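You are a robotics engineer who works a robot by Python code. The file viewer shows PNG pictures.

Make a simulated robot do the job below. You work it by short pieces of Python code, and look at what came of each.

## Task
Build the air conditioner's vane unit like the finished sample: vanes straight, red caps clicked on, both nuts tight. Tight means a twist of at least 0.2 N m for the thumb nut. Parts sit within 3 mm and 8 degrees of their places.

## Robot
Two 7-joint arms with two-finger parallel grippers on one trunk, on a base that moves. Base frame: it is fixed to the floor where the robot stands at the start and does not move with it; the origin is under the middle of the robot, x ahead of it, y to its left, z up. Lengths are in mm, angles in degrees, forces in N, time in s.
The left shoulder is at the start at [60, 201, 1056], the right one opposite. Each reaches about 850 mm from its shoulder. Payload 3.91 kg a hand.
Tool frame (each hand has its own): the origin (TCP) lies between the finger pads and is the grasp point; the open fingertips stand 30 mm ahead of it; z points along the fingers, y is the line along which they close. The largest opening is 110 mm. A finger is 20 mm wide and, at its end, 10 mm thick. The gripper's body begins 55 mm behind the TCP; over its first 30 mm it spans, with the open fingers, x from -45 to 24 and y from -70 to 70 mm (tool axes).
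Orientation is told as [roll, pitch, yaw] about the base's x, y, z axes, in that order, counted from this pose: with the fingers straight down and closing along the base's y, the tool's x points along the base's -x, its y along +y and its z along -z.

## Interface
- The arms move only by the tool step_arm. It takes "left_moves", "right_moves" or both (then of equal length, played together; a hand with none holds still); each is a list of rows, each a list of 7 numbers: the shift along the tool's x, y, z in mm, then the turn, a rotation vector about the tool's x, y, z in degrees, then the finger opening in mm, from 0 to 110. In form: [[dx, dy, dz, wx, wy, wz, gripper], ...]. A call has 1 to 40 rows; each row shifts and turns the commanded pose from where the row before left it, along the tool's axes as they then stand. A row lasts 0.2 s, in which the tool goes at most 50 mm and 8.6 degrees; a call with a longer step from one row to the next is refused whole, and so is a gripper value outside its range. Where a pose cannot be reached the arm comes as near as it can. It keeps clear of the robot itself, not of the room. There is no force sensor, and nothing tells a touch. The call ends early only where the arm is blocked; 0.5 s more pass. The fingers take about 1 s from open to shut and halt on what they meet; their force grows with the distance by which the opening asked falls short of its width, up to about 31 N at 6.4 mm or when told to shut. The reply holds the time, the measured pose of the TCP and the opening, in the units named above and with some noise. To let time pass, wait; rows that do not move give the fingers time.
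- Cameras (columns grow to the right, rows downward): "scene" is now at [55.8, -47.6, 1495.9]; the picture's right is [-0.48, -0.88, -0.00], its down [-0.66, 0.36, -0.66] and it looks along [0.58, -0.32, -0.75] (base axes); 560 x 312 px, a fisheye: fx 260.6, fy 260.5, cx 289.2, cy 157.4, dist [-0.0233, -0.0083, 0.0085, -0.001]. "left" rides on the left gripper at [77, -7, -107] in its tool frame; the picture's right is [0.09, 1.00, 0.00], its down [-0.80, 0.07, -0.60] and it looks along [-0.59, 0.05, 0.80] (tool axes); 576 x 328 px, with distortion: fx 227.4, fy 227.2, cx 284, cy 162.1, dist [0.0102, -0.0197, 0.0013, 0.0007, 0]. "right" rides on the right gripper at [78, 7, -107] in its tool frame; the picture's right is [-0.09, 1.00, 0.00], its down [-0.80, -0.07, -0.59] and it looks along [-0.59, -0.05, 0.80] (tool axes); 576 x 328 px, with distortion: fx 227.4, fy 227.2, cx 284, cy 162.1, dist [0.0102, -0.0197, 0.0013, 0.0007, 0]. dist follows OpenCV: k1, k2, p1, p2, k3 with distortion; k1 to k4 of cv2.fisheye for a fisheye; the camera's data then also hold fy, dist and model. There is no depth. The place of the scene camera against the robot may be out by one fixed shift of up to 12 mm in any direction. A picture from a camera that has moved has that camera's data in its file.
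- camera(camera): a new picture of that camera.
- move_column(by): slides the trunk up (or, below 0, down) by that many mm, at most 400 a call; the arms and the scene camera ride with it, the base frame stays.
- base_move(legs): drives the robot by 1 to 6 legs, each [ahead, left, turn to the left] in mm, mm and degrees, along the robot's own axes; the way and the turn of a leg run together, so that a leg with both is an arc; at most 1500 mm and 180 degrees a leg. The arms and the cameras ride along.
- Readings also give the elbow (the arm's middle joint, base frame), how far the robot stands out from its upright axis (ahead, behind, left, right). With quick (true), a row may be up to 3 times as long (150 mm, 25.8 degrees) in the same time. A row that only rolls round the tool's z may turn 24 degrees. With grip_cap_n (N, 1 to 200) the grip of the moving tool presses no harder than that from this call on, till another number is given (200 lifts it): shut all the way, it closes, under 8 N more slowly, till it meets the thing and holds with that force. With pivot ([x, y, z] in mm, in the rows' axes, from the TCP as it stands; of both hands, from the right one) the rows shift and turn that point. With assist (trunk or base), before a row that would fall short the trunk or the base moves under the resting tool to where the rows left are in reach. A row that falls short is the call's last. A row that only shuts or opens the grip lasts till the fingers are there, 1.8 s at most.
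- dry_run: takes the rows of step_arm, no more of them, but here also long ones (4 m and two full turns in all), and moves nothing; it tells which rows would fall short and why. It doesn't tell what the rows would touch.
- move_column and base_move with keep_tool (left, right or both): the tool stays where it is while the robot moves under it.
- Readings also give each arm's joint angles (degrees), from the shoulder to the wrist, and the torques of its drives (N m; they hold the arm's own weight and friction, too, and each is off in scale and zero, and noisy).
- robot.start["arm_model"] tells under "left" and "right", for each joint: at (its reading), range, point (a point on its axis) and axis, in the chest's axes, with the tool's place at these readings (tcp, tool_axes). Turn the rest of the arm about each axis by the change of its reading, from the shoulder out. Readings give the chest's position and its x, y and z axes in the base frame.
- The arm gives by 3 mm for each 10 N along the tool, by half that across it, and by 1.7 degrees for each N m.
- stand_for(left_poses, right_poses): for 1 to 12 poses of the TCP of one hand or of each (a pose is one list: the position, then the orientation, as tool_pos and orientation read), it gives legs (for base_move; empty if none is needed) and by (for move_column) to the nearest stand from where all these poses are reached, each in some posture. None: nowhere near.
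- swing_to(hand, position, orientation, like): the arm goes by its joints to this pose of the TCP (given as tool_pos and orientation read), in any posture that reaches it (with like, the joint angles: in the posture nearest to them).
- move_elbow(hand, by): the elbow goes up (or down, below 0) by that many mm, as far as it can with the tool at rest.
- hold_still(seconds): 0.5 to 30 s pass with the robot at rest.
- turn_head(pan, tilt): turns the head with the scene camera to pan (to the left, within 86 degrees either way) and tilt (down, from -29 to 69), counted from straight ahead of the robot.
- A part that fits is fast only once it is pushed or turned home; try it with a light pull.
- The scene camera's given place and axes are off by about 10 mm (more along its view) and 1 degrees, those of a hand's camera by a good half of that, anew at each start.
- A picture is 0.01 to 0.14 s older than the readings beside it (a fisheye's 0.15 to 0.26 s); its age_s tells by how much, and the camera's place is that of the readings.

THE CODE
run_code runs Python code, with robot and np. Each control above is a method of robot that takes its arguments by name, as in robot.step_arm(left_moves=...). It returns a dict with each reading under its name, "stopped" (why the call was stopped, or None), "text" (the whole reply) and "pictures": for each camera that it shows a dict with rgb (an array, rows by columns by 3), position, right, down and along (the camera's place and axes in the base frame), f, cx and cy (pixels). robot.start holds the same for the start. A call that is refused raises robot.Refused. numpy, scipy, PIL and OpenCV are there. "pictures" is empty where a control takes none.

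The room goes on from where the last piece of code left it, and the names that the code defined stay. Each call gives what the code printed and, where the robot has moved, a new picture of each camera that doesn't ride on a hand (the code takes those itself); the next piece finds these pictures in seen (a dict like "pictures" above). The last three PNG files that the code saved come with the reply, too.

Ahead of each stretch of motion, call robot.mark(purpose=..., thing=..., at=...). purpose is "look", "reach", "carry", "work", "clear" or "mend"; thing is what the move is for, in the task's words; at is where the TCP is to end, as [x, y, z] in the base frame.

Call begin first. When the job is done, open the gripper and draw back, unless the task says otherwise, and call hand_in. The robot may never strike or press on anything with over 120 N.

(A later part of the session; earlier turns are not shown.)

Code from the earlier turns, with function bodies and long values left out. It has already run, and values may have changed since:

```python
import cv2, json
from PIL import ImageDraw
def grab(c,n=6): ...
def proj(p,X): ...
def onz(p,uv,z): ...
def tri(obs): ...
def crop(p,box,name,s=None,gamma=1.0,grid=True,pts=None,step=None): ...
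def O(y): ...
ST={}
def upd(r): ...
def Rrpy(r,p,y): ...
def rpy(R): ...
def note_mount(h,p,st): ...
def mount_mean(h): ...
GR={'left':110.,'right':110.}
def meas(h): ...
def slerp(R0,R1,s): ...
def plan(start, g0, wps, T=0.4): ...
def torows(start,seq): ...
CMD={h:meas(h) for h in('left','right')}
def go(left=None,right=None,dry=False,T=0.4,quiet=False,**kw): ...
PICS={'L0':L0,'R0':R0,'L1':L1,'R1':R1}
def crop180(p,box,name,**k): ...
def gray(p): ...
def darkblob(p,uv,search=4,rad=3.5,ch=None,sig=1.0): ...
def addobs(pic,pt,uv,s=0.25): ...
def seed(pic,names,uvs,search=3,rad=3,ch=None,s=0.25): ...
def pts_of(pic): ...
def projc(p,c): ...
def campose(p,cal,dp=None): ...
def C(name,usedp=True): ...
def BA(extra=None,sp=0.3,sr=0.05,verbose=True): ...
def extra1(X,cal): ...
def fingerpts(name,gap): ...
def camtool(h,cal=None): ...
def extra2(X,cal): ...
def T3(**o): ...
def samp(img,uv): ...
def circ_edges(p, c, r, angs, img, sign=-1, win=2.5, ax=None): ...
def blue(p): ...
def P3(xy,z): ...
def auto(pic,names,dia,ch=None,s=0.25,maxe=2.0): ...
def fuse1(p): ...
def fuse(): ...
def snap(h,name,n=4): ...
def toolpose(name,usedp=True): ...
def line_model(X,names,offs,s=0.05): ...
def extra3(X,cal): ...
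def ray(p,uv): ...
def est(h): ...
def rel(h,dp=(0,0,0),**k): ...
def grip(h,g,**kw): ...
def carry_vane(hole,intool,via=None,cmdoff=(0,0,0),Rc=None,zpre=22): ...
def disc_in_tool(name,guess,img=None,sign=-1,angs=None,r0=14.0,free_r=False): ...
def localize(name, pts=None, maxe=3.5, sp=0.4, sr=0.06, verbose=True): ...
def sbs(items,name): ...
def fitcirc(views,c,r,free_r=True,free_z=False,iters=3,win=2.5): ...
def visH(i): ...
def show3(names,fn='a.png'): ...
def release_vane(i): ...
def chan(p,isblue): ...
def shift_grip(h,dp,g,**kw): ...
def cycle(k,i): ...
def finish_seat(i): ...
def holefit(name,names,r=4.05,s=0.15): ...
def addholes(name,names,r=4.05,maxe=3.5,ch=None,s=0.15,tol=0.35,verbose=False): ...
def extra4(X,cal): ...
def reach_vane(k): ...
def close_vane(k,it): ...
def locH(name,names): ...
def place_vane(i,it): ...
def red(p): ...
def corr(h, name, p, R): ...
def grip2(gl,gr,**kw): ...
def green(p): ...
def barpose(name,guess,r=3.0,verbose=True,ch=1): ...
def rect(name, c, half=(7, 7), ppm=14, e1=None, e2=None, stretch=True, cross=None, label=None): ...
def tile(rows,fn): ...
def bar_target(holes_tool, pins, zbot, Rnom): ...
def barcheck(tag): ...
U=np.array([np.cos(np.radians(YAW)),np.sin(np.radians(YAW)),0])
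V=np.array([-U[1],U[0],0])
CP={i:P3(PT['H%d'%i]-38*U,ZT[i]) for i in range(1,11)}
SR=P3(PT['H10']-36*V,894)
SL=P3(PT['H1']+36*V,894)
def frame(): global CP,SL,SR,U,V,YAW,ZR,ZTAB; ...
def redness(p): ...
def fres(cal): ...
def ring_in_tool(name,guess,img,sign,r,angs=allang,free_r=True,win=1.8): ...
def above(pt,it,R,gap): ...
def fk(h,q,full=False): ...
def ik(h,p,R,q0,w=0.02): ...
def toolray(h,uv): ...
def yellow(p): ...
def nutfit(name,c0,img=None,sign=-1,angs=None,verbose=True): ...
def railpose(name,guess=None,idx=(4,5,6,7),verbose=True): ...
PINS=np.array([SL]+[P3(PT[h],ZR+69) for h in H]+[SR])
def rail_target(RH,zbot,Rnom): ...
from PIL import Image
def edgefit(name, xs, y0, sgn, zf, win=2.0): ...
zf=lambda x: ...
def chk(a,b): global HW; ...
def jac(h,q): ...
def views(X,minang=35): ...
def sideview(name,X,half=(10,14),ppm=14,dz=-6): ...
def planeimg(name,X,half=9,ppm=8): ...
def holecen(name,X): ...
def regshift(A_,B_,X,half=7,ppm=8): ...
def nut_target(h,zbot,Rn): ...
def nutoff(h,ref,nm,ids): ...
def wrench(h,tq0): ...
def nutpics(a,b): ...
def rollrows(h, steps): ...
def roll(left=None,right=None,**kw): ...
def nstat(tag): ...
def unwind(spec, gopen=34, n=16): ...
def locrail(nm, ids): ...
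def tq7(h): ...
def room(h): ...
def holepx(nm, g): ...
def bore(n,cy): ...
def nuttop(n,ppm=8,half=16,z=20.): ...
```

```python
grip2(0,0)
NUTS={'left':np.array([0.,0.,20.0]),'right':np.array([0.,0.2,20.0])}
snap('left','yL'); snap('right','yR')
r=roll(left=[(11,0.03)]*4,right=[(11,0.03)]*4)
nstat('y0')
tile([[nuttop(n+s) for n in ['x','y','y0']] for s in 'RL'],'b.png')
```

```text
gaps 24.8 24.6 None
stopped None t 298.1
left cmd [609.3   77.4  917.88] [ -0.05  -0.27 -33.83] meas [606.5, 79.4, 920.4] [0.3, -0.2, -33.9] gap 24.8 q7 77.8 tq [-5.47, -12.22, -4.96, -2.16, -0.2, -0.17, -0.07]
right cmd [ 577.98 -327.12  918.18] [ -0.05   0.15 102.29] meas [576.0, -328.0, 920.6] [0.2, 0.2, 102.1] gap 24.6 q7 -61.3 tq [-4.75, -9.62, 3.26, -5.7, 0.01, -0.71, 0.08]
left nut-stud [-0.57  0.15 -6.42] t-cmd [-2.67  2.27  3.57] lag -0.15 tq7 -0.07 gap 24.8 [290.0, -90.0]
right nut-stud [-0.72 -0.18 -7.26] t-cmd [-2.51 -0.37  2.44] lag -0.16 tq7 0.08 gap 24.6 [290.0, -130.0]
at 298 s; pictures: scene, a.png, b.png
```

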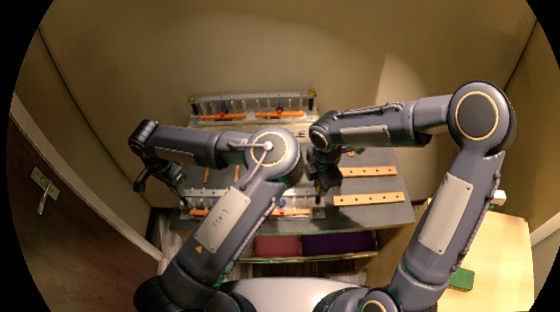

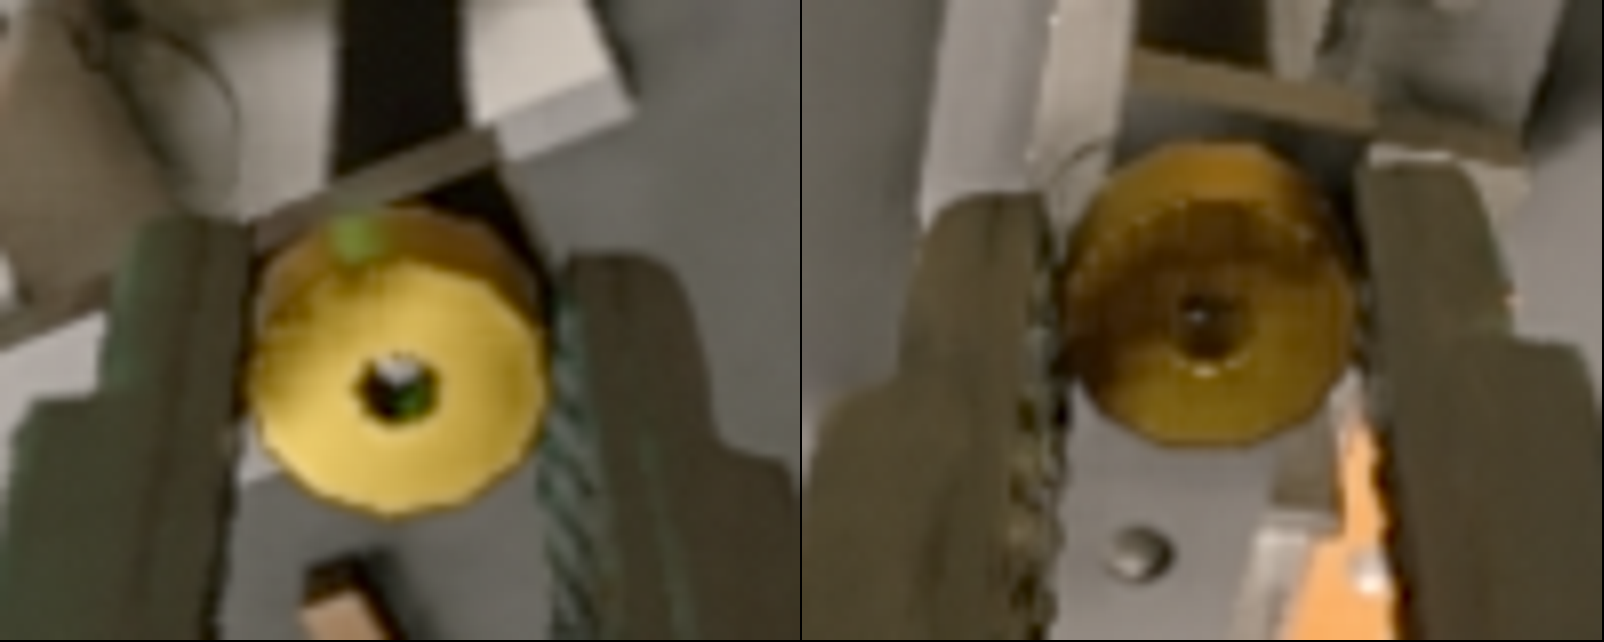

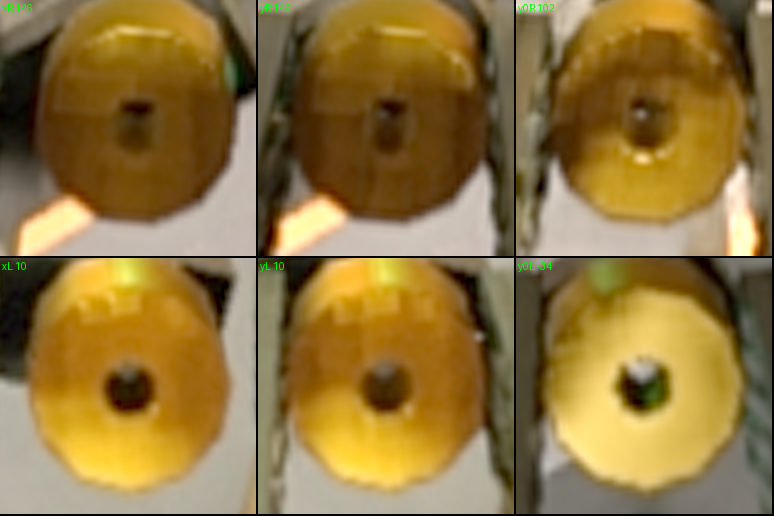

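```python
act=['left','right']; k=1; tags=['y0']
while act and k<6:
    g0={h:ST[h+'_finger_gap'] for h in act}
    r=roll(**{h:[(12.5,0.03)]*4 for h in act})
    nstat('y%d'%k); tags.append('y%d'%k); k+=1
    if any(tq7(h)>0.16 or abs(ST[h+'_finger_gap']-g0[h])>0.6 for h in act): break
    act=[h for h in act if room(h)>=70]
tile([[nuttop(n+s) for n in tags] for s in 'RL'],'b.png')
```

```text
stopped None t 299.3
left cmd [609.3   77.4  917.76] [  0.18  -0.21 -83.83] meas [607.9, 80.2, 920.7] [0.1, 0.0, -84.1] gap 24.8 q7 29.5 tq [-5.28, -12.08, -5.22, -3.73, 0.34, 0.14, -0.01]
right cmd [ 577.95 -327.29  918.06] [-0.15  0.05 52.29] meas [576.1, -328.0, 920.4] [-0.1, 0.3, 51.9] gap 24.6 q7 -17.1 tq [-5.13, -9.88, 2.88, -5.01, 0.45, -0.11, 0.1]
left nut-stud [ 0.12  1.03 -7.17] t-cmd [-1.88  3.23  2.94] lag -0.26 tq7 -0.01 gap 24.8 [240.0, -140.0]
right nut-stud [-0.44  0.22 -7.16] t-cmd [-2.24  0.08  2.65] lag -0.36 tq7 0.1 gap 24.6 [240.0, -180.0]
stopped None t 300.5
left cmd [609.3   77.4  917.64] [   0.28   -0.   -133.83] meas [608.3, 80.1, 920.6] [0.0, 0.0, -134.2] gap 24.8 q7 -17.6 tq [-5.0, -11.25, -4.71, -3.21, -0.04, 0.12, -0.05]
right cmd [ 577.8  -327.37  917.94] [-0.13 -0.08  2.29] meas [576.2, -328.2, 920.6] [-0.3, 0.0, 2.4] gap 23.3 q7 25.4 tq [-4.93, -10.3, 2.13, -4.79, 0.57, -0.05, 0.3]
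left nut-stud [ 1.49  0.73 -7.3 ] t-cmd [-0.45  2.94  2.94] lag -0.36 tq7 -0.05 gap 24.8 [190.0, -190.0]
right nut-stud [ 0.13  0.27 -7.55] t-cmd [-1.68  0.14  2.39] lag 0.14 tq7 0.3 gap 23.3 [190.0, -230.0]
at 300 s; pictures: scene, a.png, b.png
```

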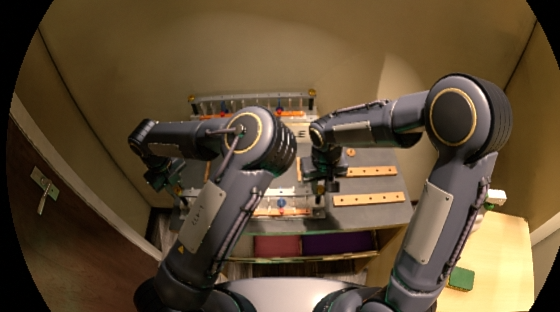

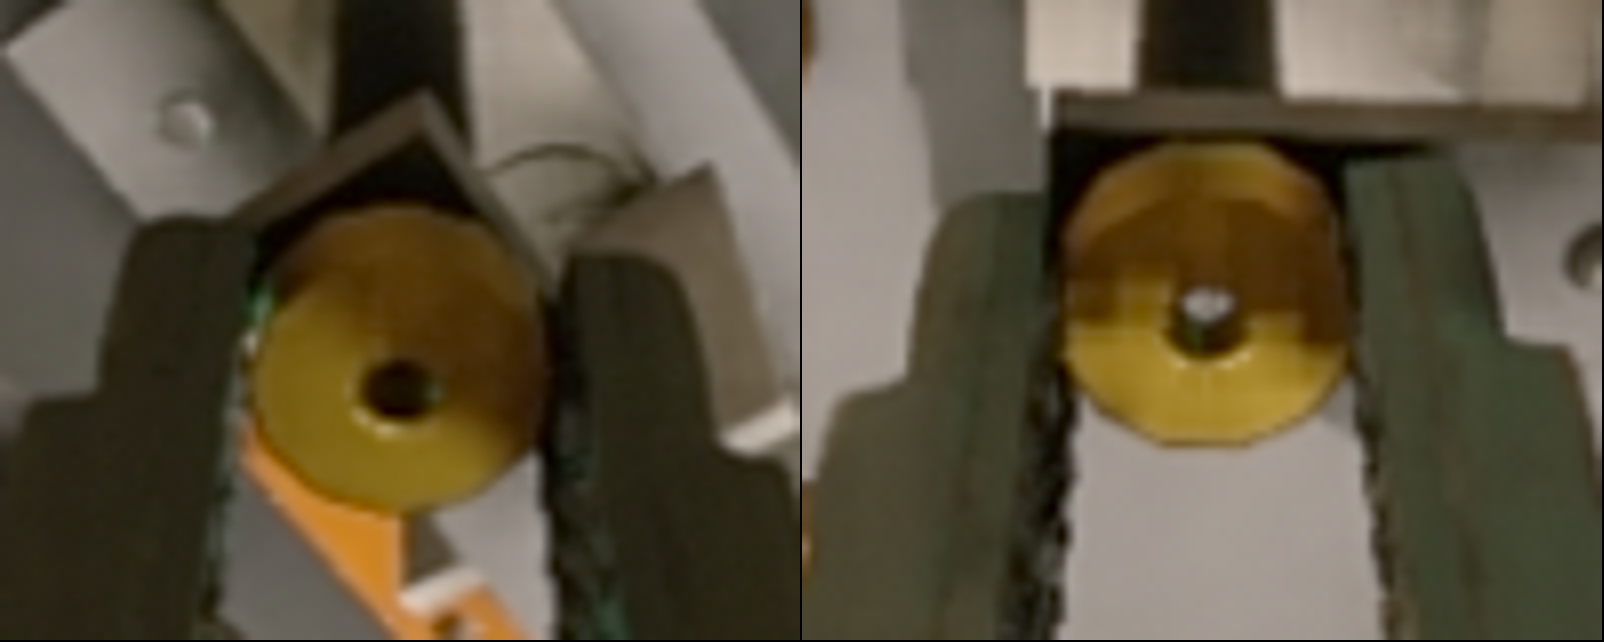

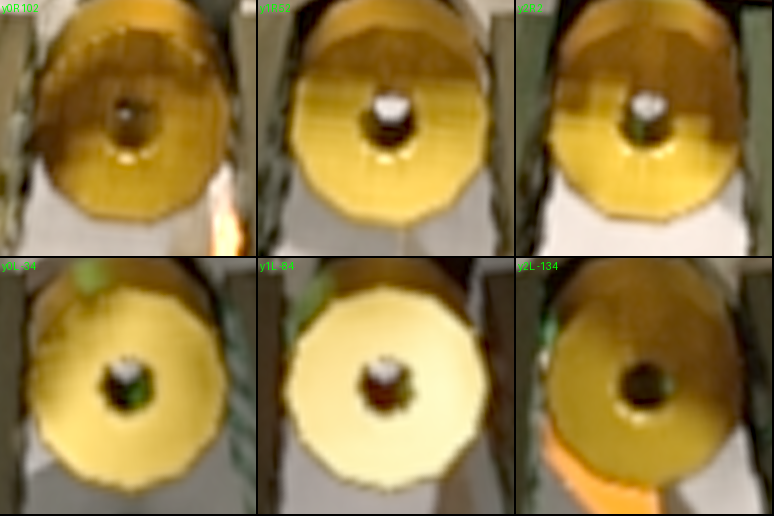

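```python
r=roll(left=[(12.5,0.03)]*4,right=[(2.5,0.0)]*4)
nstat('y3'); tags.append('y3')
tile([[nuttop(n+s) for n in tags] for s in 'RL'],'b.png')
```

```text
stopped None t 301.6
left cmd [609.3   77.4  917.52] [  0.18   0.21 176.17] meas [608.4, 79.7, 920.4] [0.2, 0.1, 176.1] gap 24.8 q7 -63.2 tq [-4.3, -10.37, -4.16, -3.55, -0.19, -0.01, -0.02]
right cmd [ 577.76 -327.37  917.94] [-0.12 -0.1  -7.71] meas [576.4, -328.2, 920.5] [-0.4, 0.1, -7.0] gap 23.3 q7 33.2 tq [-4.39, -9.68, 2.1, -4.85, 0.79, -0.29, 0.49]
left nut-stud [ 0.85 -0.23 -7.58] t-cmd [-1.14  2.06  2.77] lag -0.13 tq7 -0.02 gap 24.8 [140.0, -240.0]
right nut-stud [ 0.03 -0.22 -7.07] t-cmd [-1.7  -0.31  2.86] lag 0.73 tq7 0.49 gap 23.3 [180.0, -240.0]
at 302 s; pictures: scene, a.png, b.png
```

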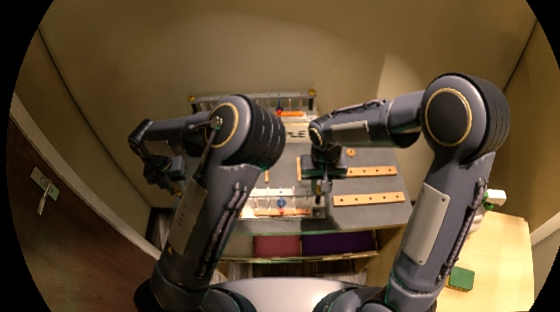

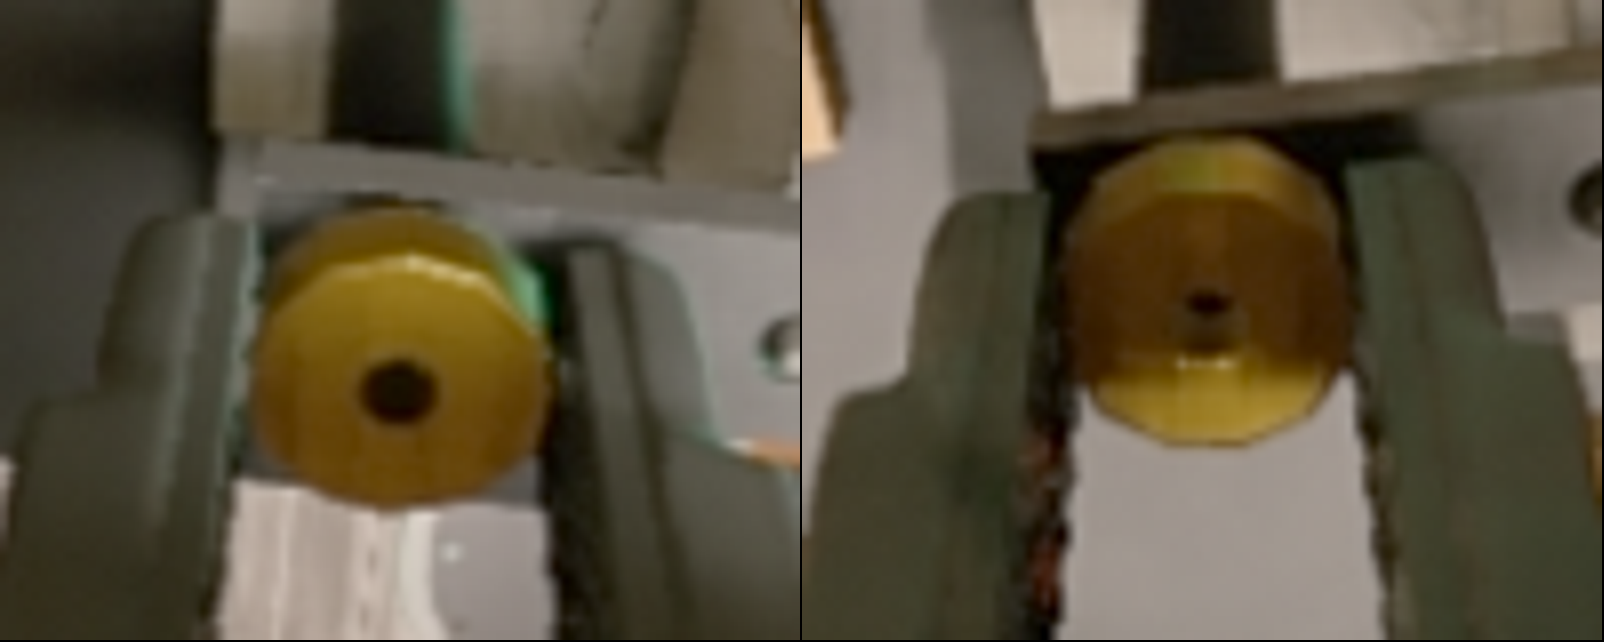

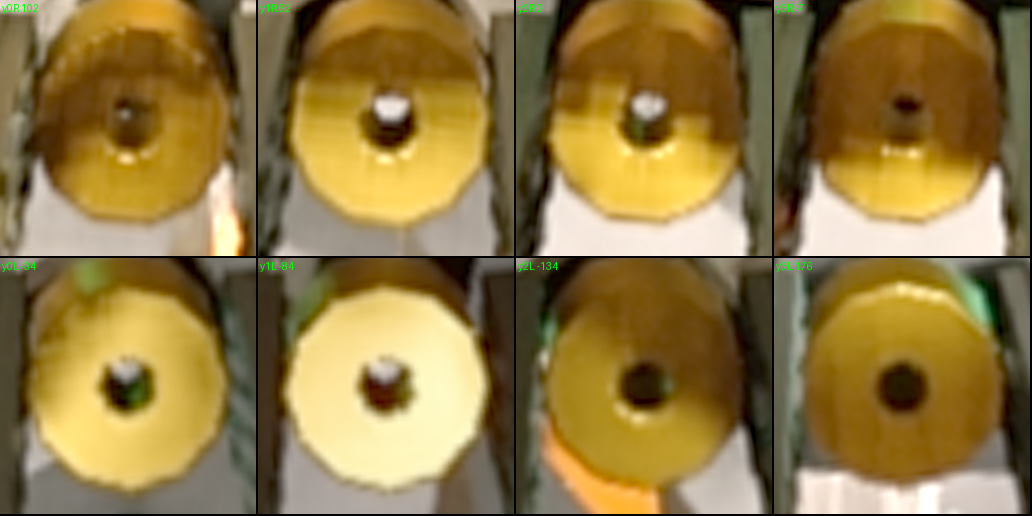

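```python
robot.mark(purpose='work',thing='left thumb nut',at=[607.4,79.6,920])
lrows,lnew=rollrows('left',[(0,0)]+[(5,0.01)]*4)
p,R=CMD['right']; dps=[np.array([0,0,18.]),np.array([-4,-6,26.]),np.array([-10,-16,24.]),np.array([-10,-18,14.])]
rrows=[[0,0,0,0,0,0,40.]]+[[*map(float,R.T@d),0,0,0,40.] for d in dps]
r=robot.step_arm(left_moves=lrows,right_moves=rrows); upd(r)
CMD['left']=lnew; CMD['right']=(p+sum(dps),R); GR['right']=40.
print(r['stopped'],ST['right_tool_pos'],ST['right_finger_gap'])
def lstat(tag):
    h='left'; n=tag+'L'; snap(h,n); t,R=toolpose(n)
    lag=((rpy(R)[2]-rpy(CMD[h][1])[2]+180)%360)-180
    print(tag,'yaw',round(rpy(R)[2],1),'t',t.round(2),'lag',round(lag,2),'tq7',tq7(h),'gap',ST[h+'_finger_gap'],room(h))
lstat('y4'); tags=['y3','y4']; k=5
while tq7('left')<0.16 and room('left')>=50:
    r=roll(left=[(10,0.025)]*2); lstat('y%d'%k); tags.append('y%d'%k); k+=1
tile([[nuttop(n+'L') for n in tags]],'b.png')
snap('right','finR0'); Image.fromarray(PICS['finR0']['rgb'].clip(0,255).astype(np.uint8)).resize((1728,984),Image.LANCZOS).save('a.png')
```

```text
None [551.3, -367.3, 1003.7] 40.2
y4 yaw 156.3 t [607.55  79.22 920.53] lag 0.18 tq7 0.05 gap 24.4 120.0
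stopped None t 304.2
left cmd [609.3   77.4  917.43] [  0.     0.28 136.17] meas [606.0, 79.5, 920.3] [-0.1, -0.2, 136.3] gap 22.9 q7 -97.5 tq [-3.98, -8.6, -3.17, -3.77, 0.06, 0.21, -0.2]
y5 yaw 136.4 t [606.25  79.65 920.62] lag 0.21 tq7 0.2 gap 22.9 100.0
at 304 s; pictures: scene, b.png, a.png
```

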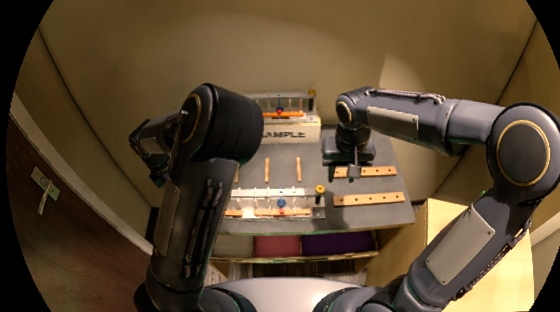

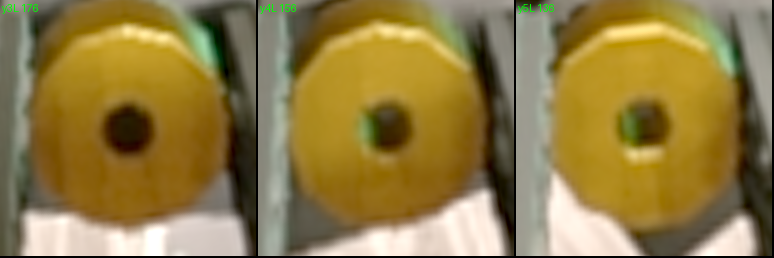

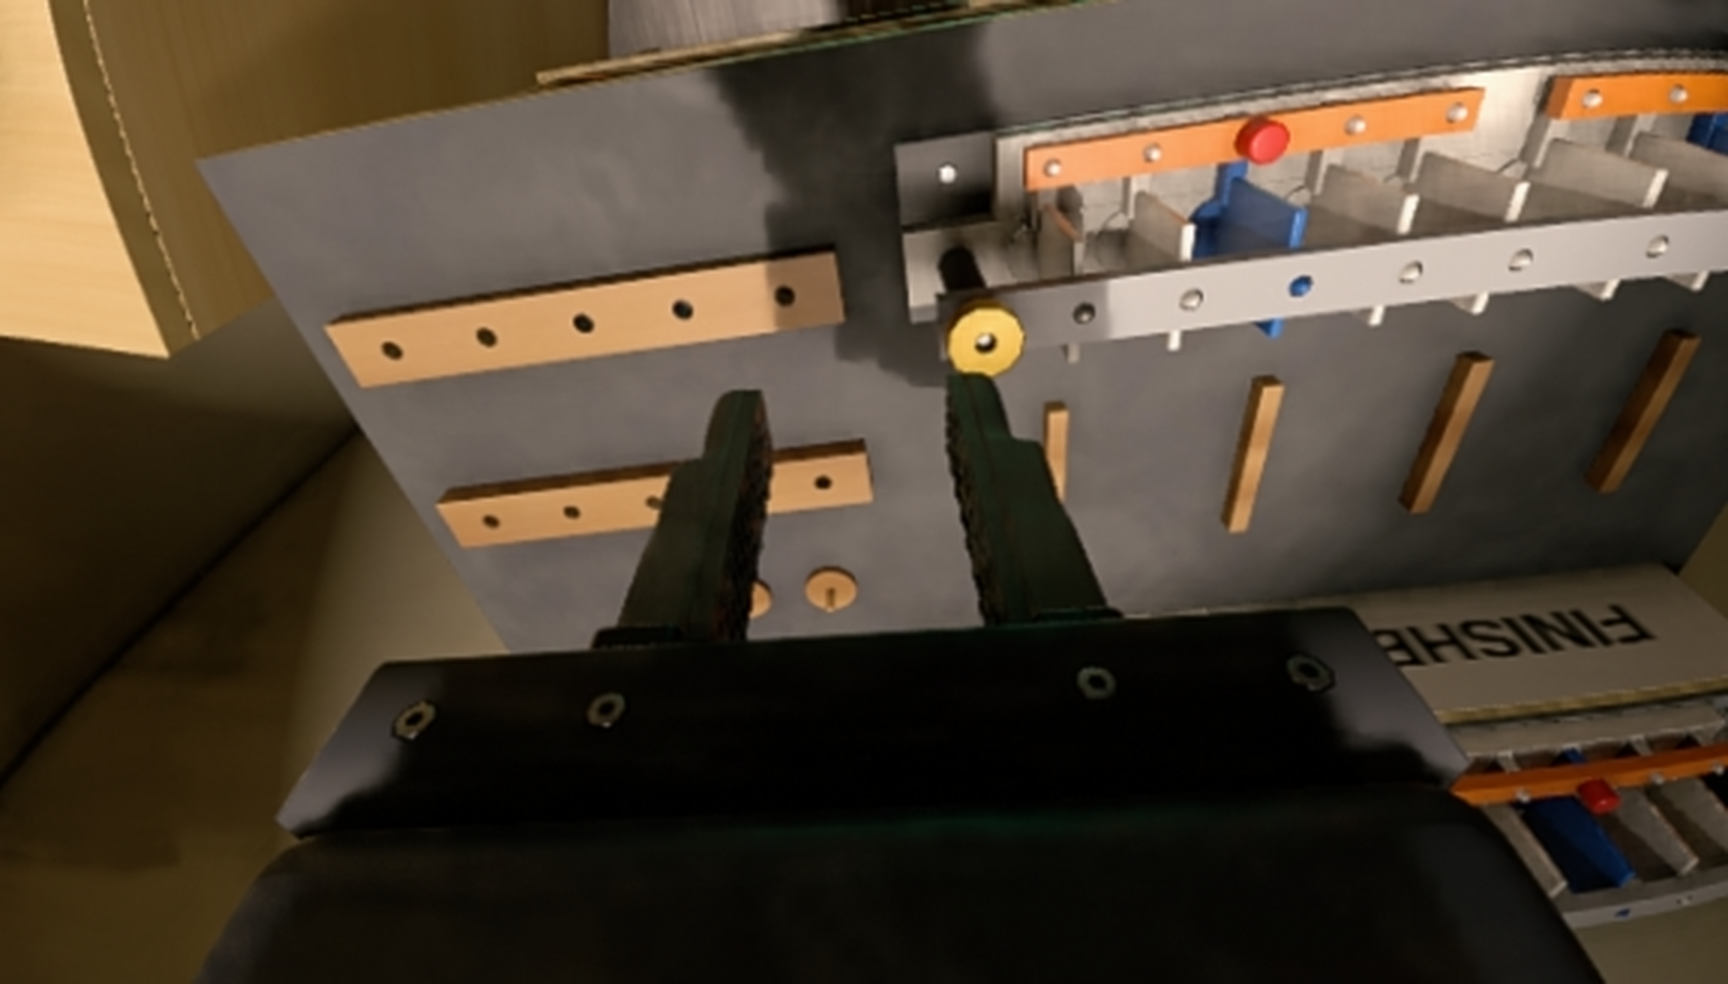

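```python
r=roll(left=[(4,0.0)]*3); lstat('z0'); tags.append('z0')
tile([[nuttop(n+'L') for n in tags]],'b.png')
```

```text
stopped None t 305.2
left cmd [609.3   77.4  917.43] [ -0.05   0.27 124.17] meas [605.7, 79.8, 920.3] [0.0, 0.3, 124.6] gap 22.9 q7 -107.7 tq [-3.32, -9.54, -3.84, -4.48, -0.66, 0.5, -0.39]
z0 yaw 124.6 t [606.01  79.35 920.79] lag 0.38 tq7 0.39 gap 22.9 90.0
at 305 s; pictures: scene, b.png
```

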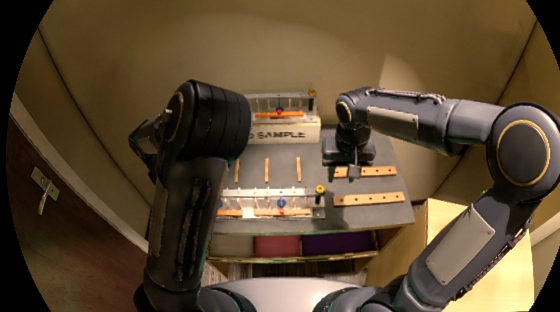

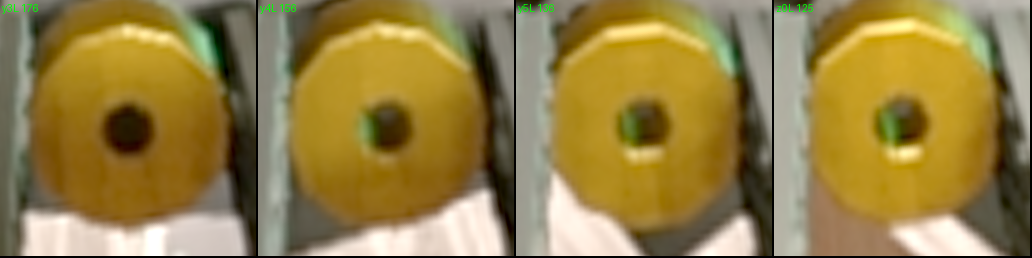

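```python
robot.mark(purpose='clear',thing='left thumb nut',at=[590,130,1005])
p,R=CMD['left']; dps=[np.array([0,0,18.]),np.array([-3,8,28.]),np.array([-8,20,26.]),np.array([-8,24,14.])]
rows=[[0,0,0,0,0,0,40.]]+[[*map(float,R.T@d),0,0,0,40.] for d in dps]
r=robot.step_arm(left_moves=rows); upd(r); CMD['left']=(p+sum(dps),R); GR['left']=40.
print(r['stopped'],ST['left_tool_pos'],ST['left_finger_gap'])
snap('left','finL'); snap('right','finR')
Image.fromarray(PICS['finL']['rgb'].clip(0,255).astype(np.uint8)).resize((1728,984),Image.LANCZOS).save('a.png')
addholes('finR',['RF1','RF2','RK1','RK3','RK4'],r=4.5); localize('finR')
print({i:((CP[i]-PINS[i])@U).round(1) for i in range(1,11)},{i:((CP[i]-PINS[i])@V).round(1) for i in range(1,11)})
ZB=876.8
rowsR=[rect('finR',np.r_[PINS[i][:2],ZB]-8*U,half=(14,36),ppm=6) for i in [6,7,8,9,10]]
rowsL=[rect('finL',np.r_[PINS[i][:2],ZB]-8*U,half=(14,36),ppm=6) for i in [1,2,3]]+[rect('aL',np.r_[PINS[i][:2],ZB]-8*U,half=(14,36),ppm=6) for i in [4,5]]
tile([rowsL+rowsR],'b.png')
S=grab('scene',6); Image.fromarray(S['rgb'][80:240,160:420].clip(0,255).astype(np.uint8)).resize((1560,960),Image.LANCZOS).save('c.png')
```

```text
None [590.3, 130.9, 1007.5] 40.3
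finR n 4 dp [ 0.02 -0.02  0.01  0.28  0.03 -0.07] rms 0.06
{1: np.float64(-38.0), 2: np.float64(-38.0), 3: np.float64(-38.0), 4: np.float64(-38.0), 5: np.float64(-38.0), 6: np.float64(-38.0), 7: np.float64(-38.0), 8: np.float64(-38.0), 9: np.float64(-38.0), 10: np.float64(-38.0)} {1: np.float64(-0.0), 2: np.float64(-0.0), 3: np.float64(-0.0), 4: np.float64(-0.0), 5: np.float64(-0.0), 6: np.float64(-0.0), 7: np.float64(-0.0), 8: np.float64(-0.0), 9: np.float64(-0.0), 10: np.float64(-0.0)}
at 308 s; pictures: scene, a.png, b.png, c.png
```

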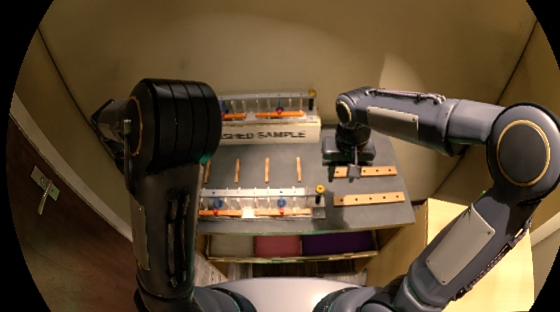

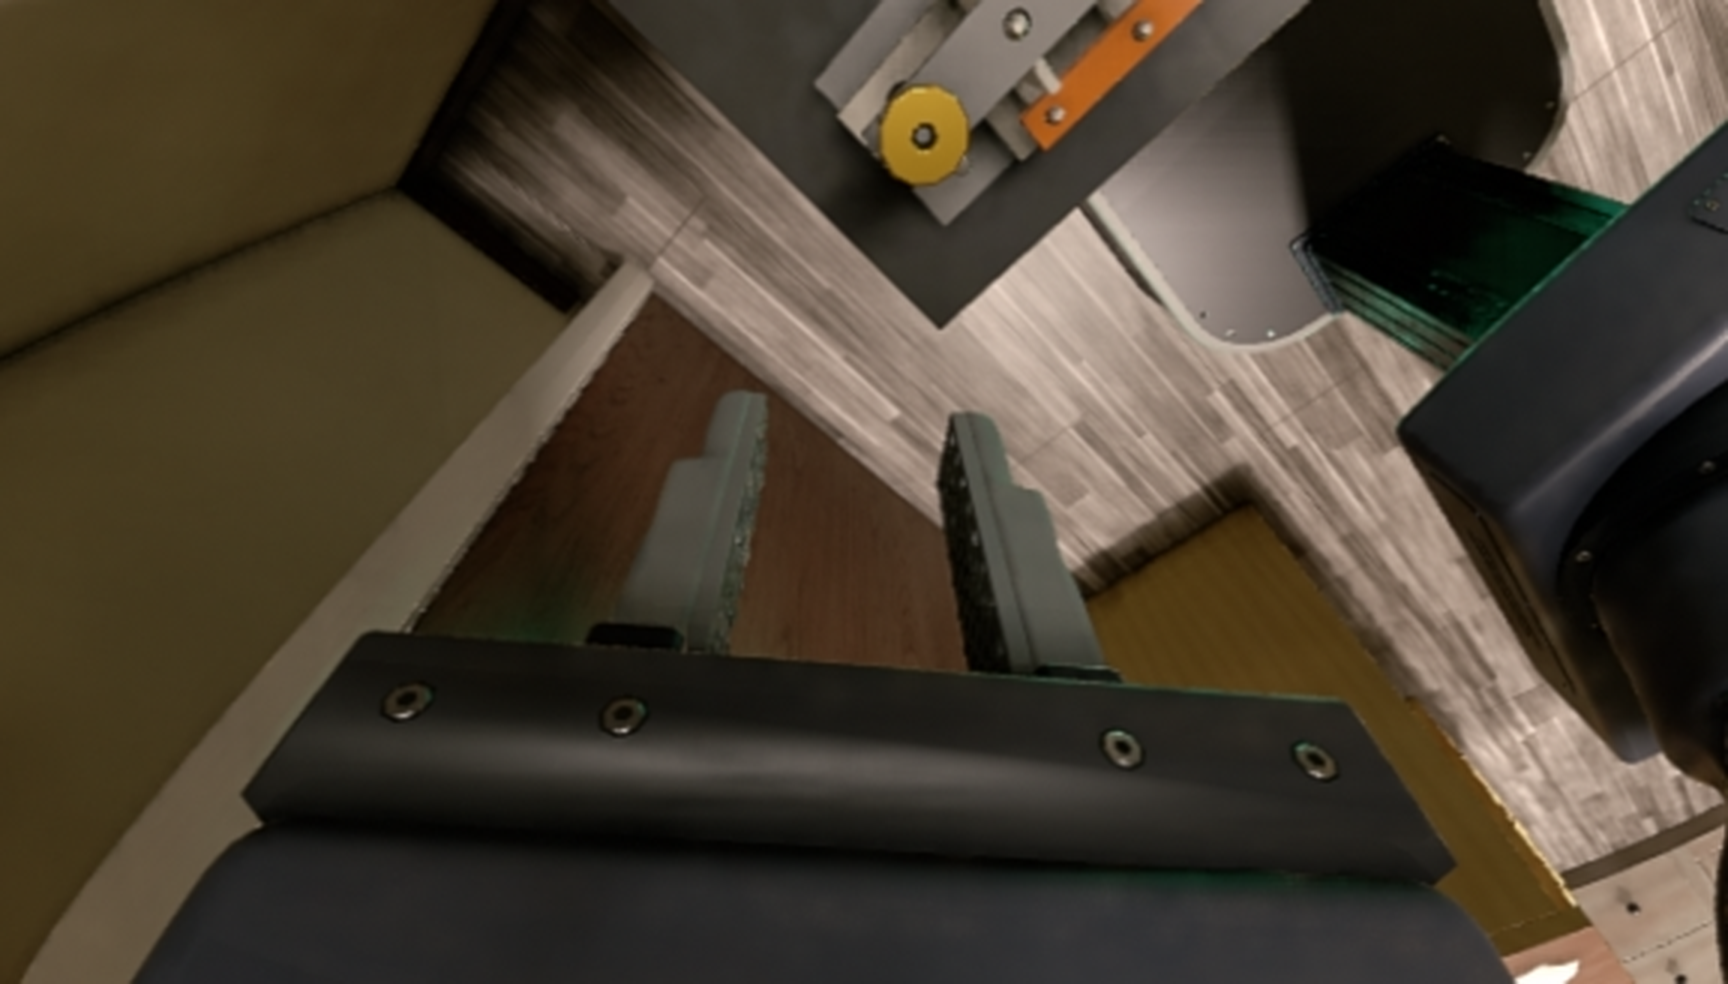

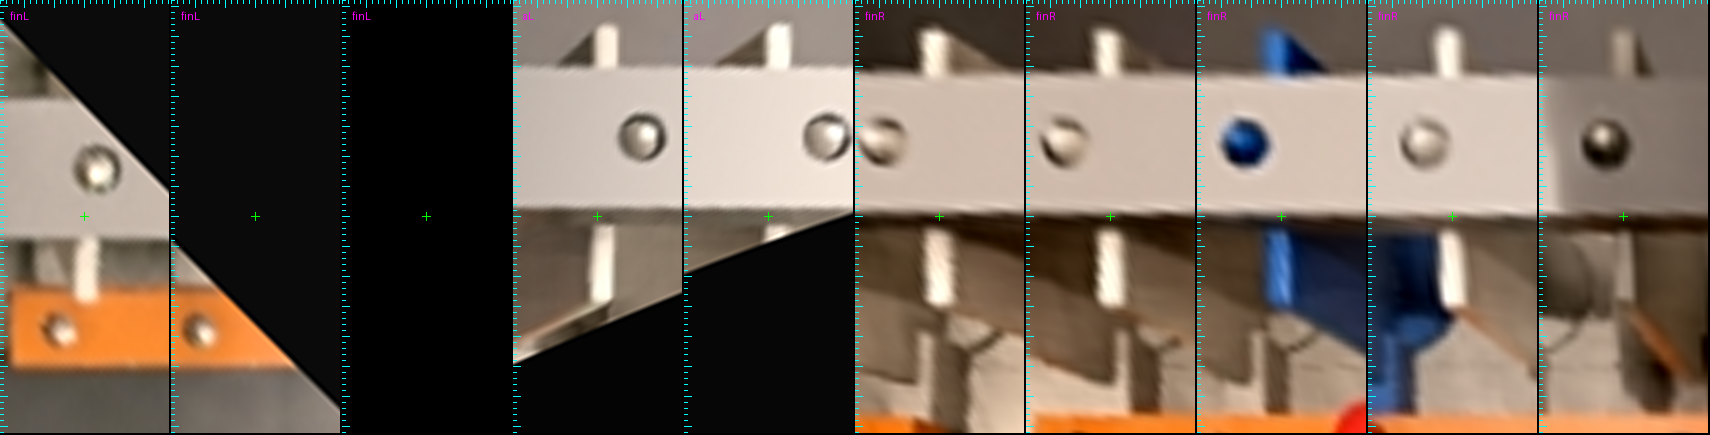

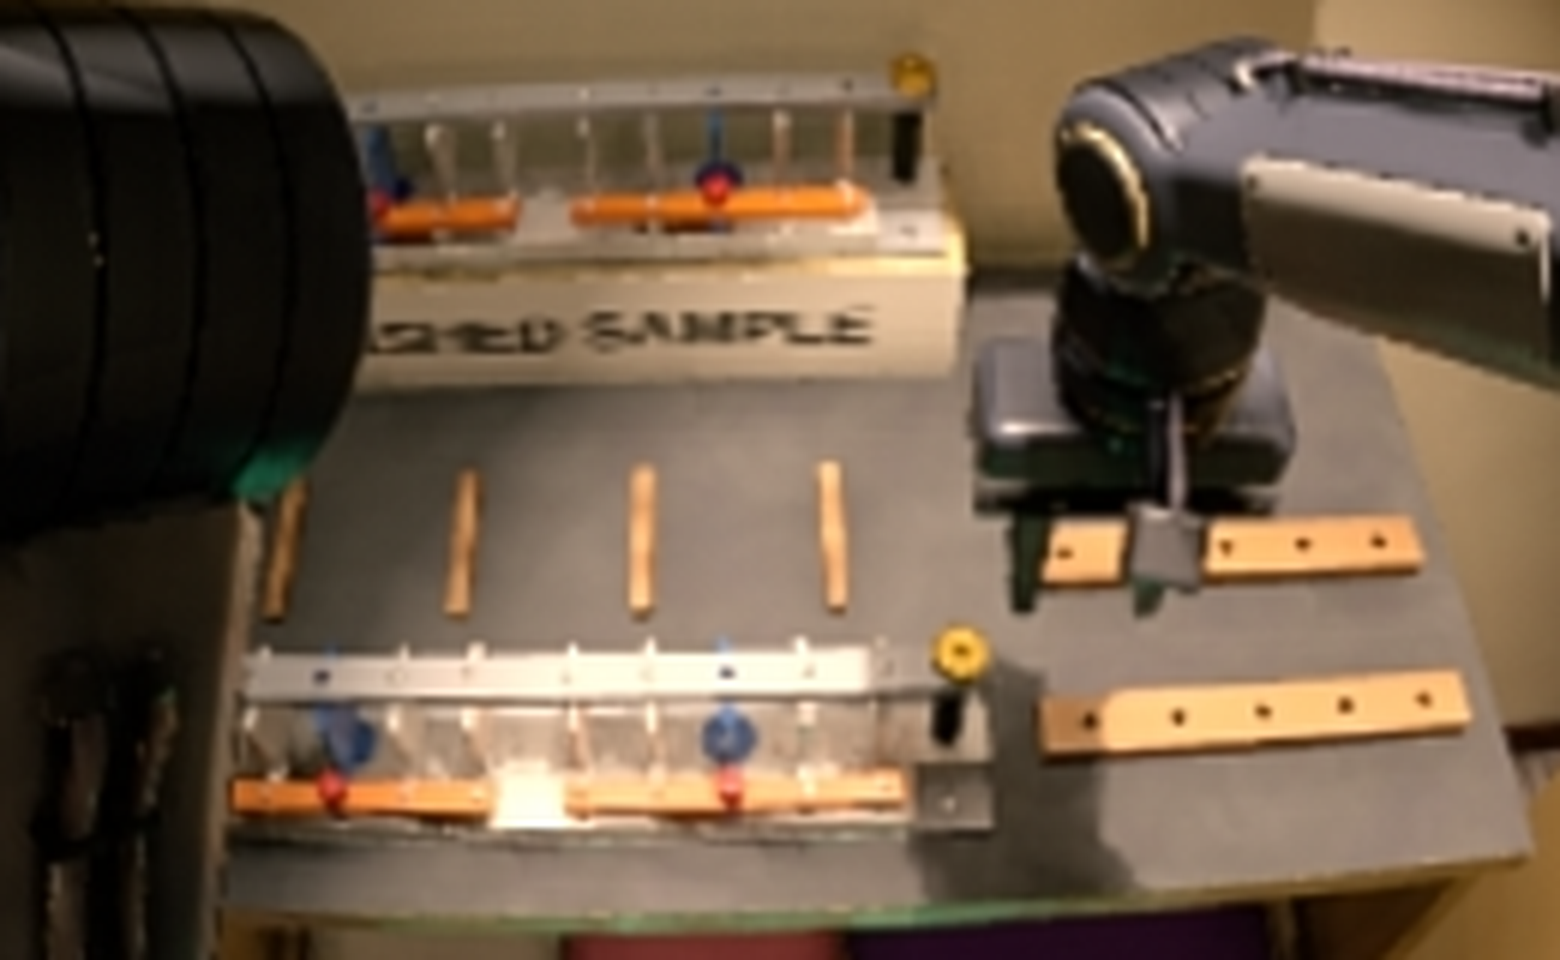

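Request:
hand_in()

```text
Handed in.
```

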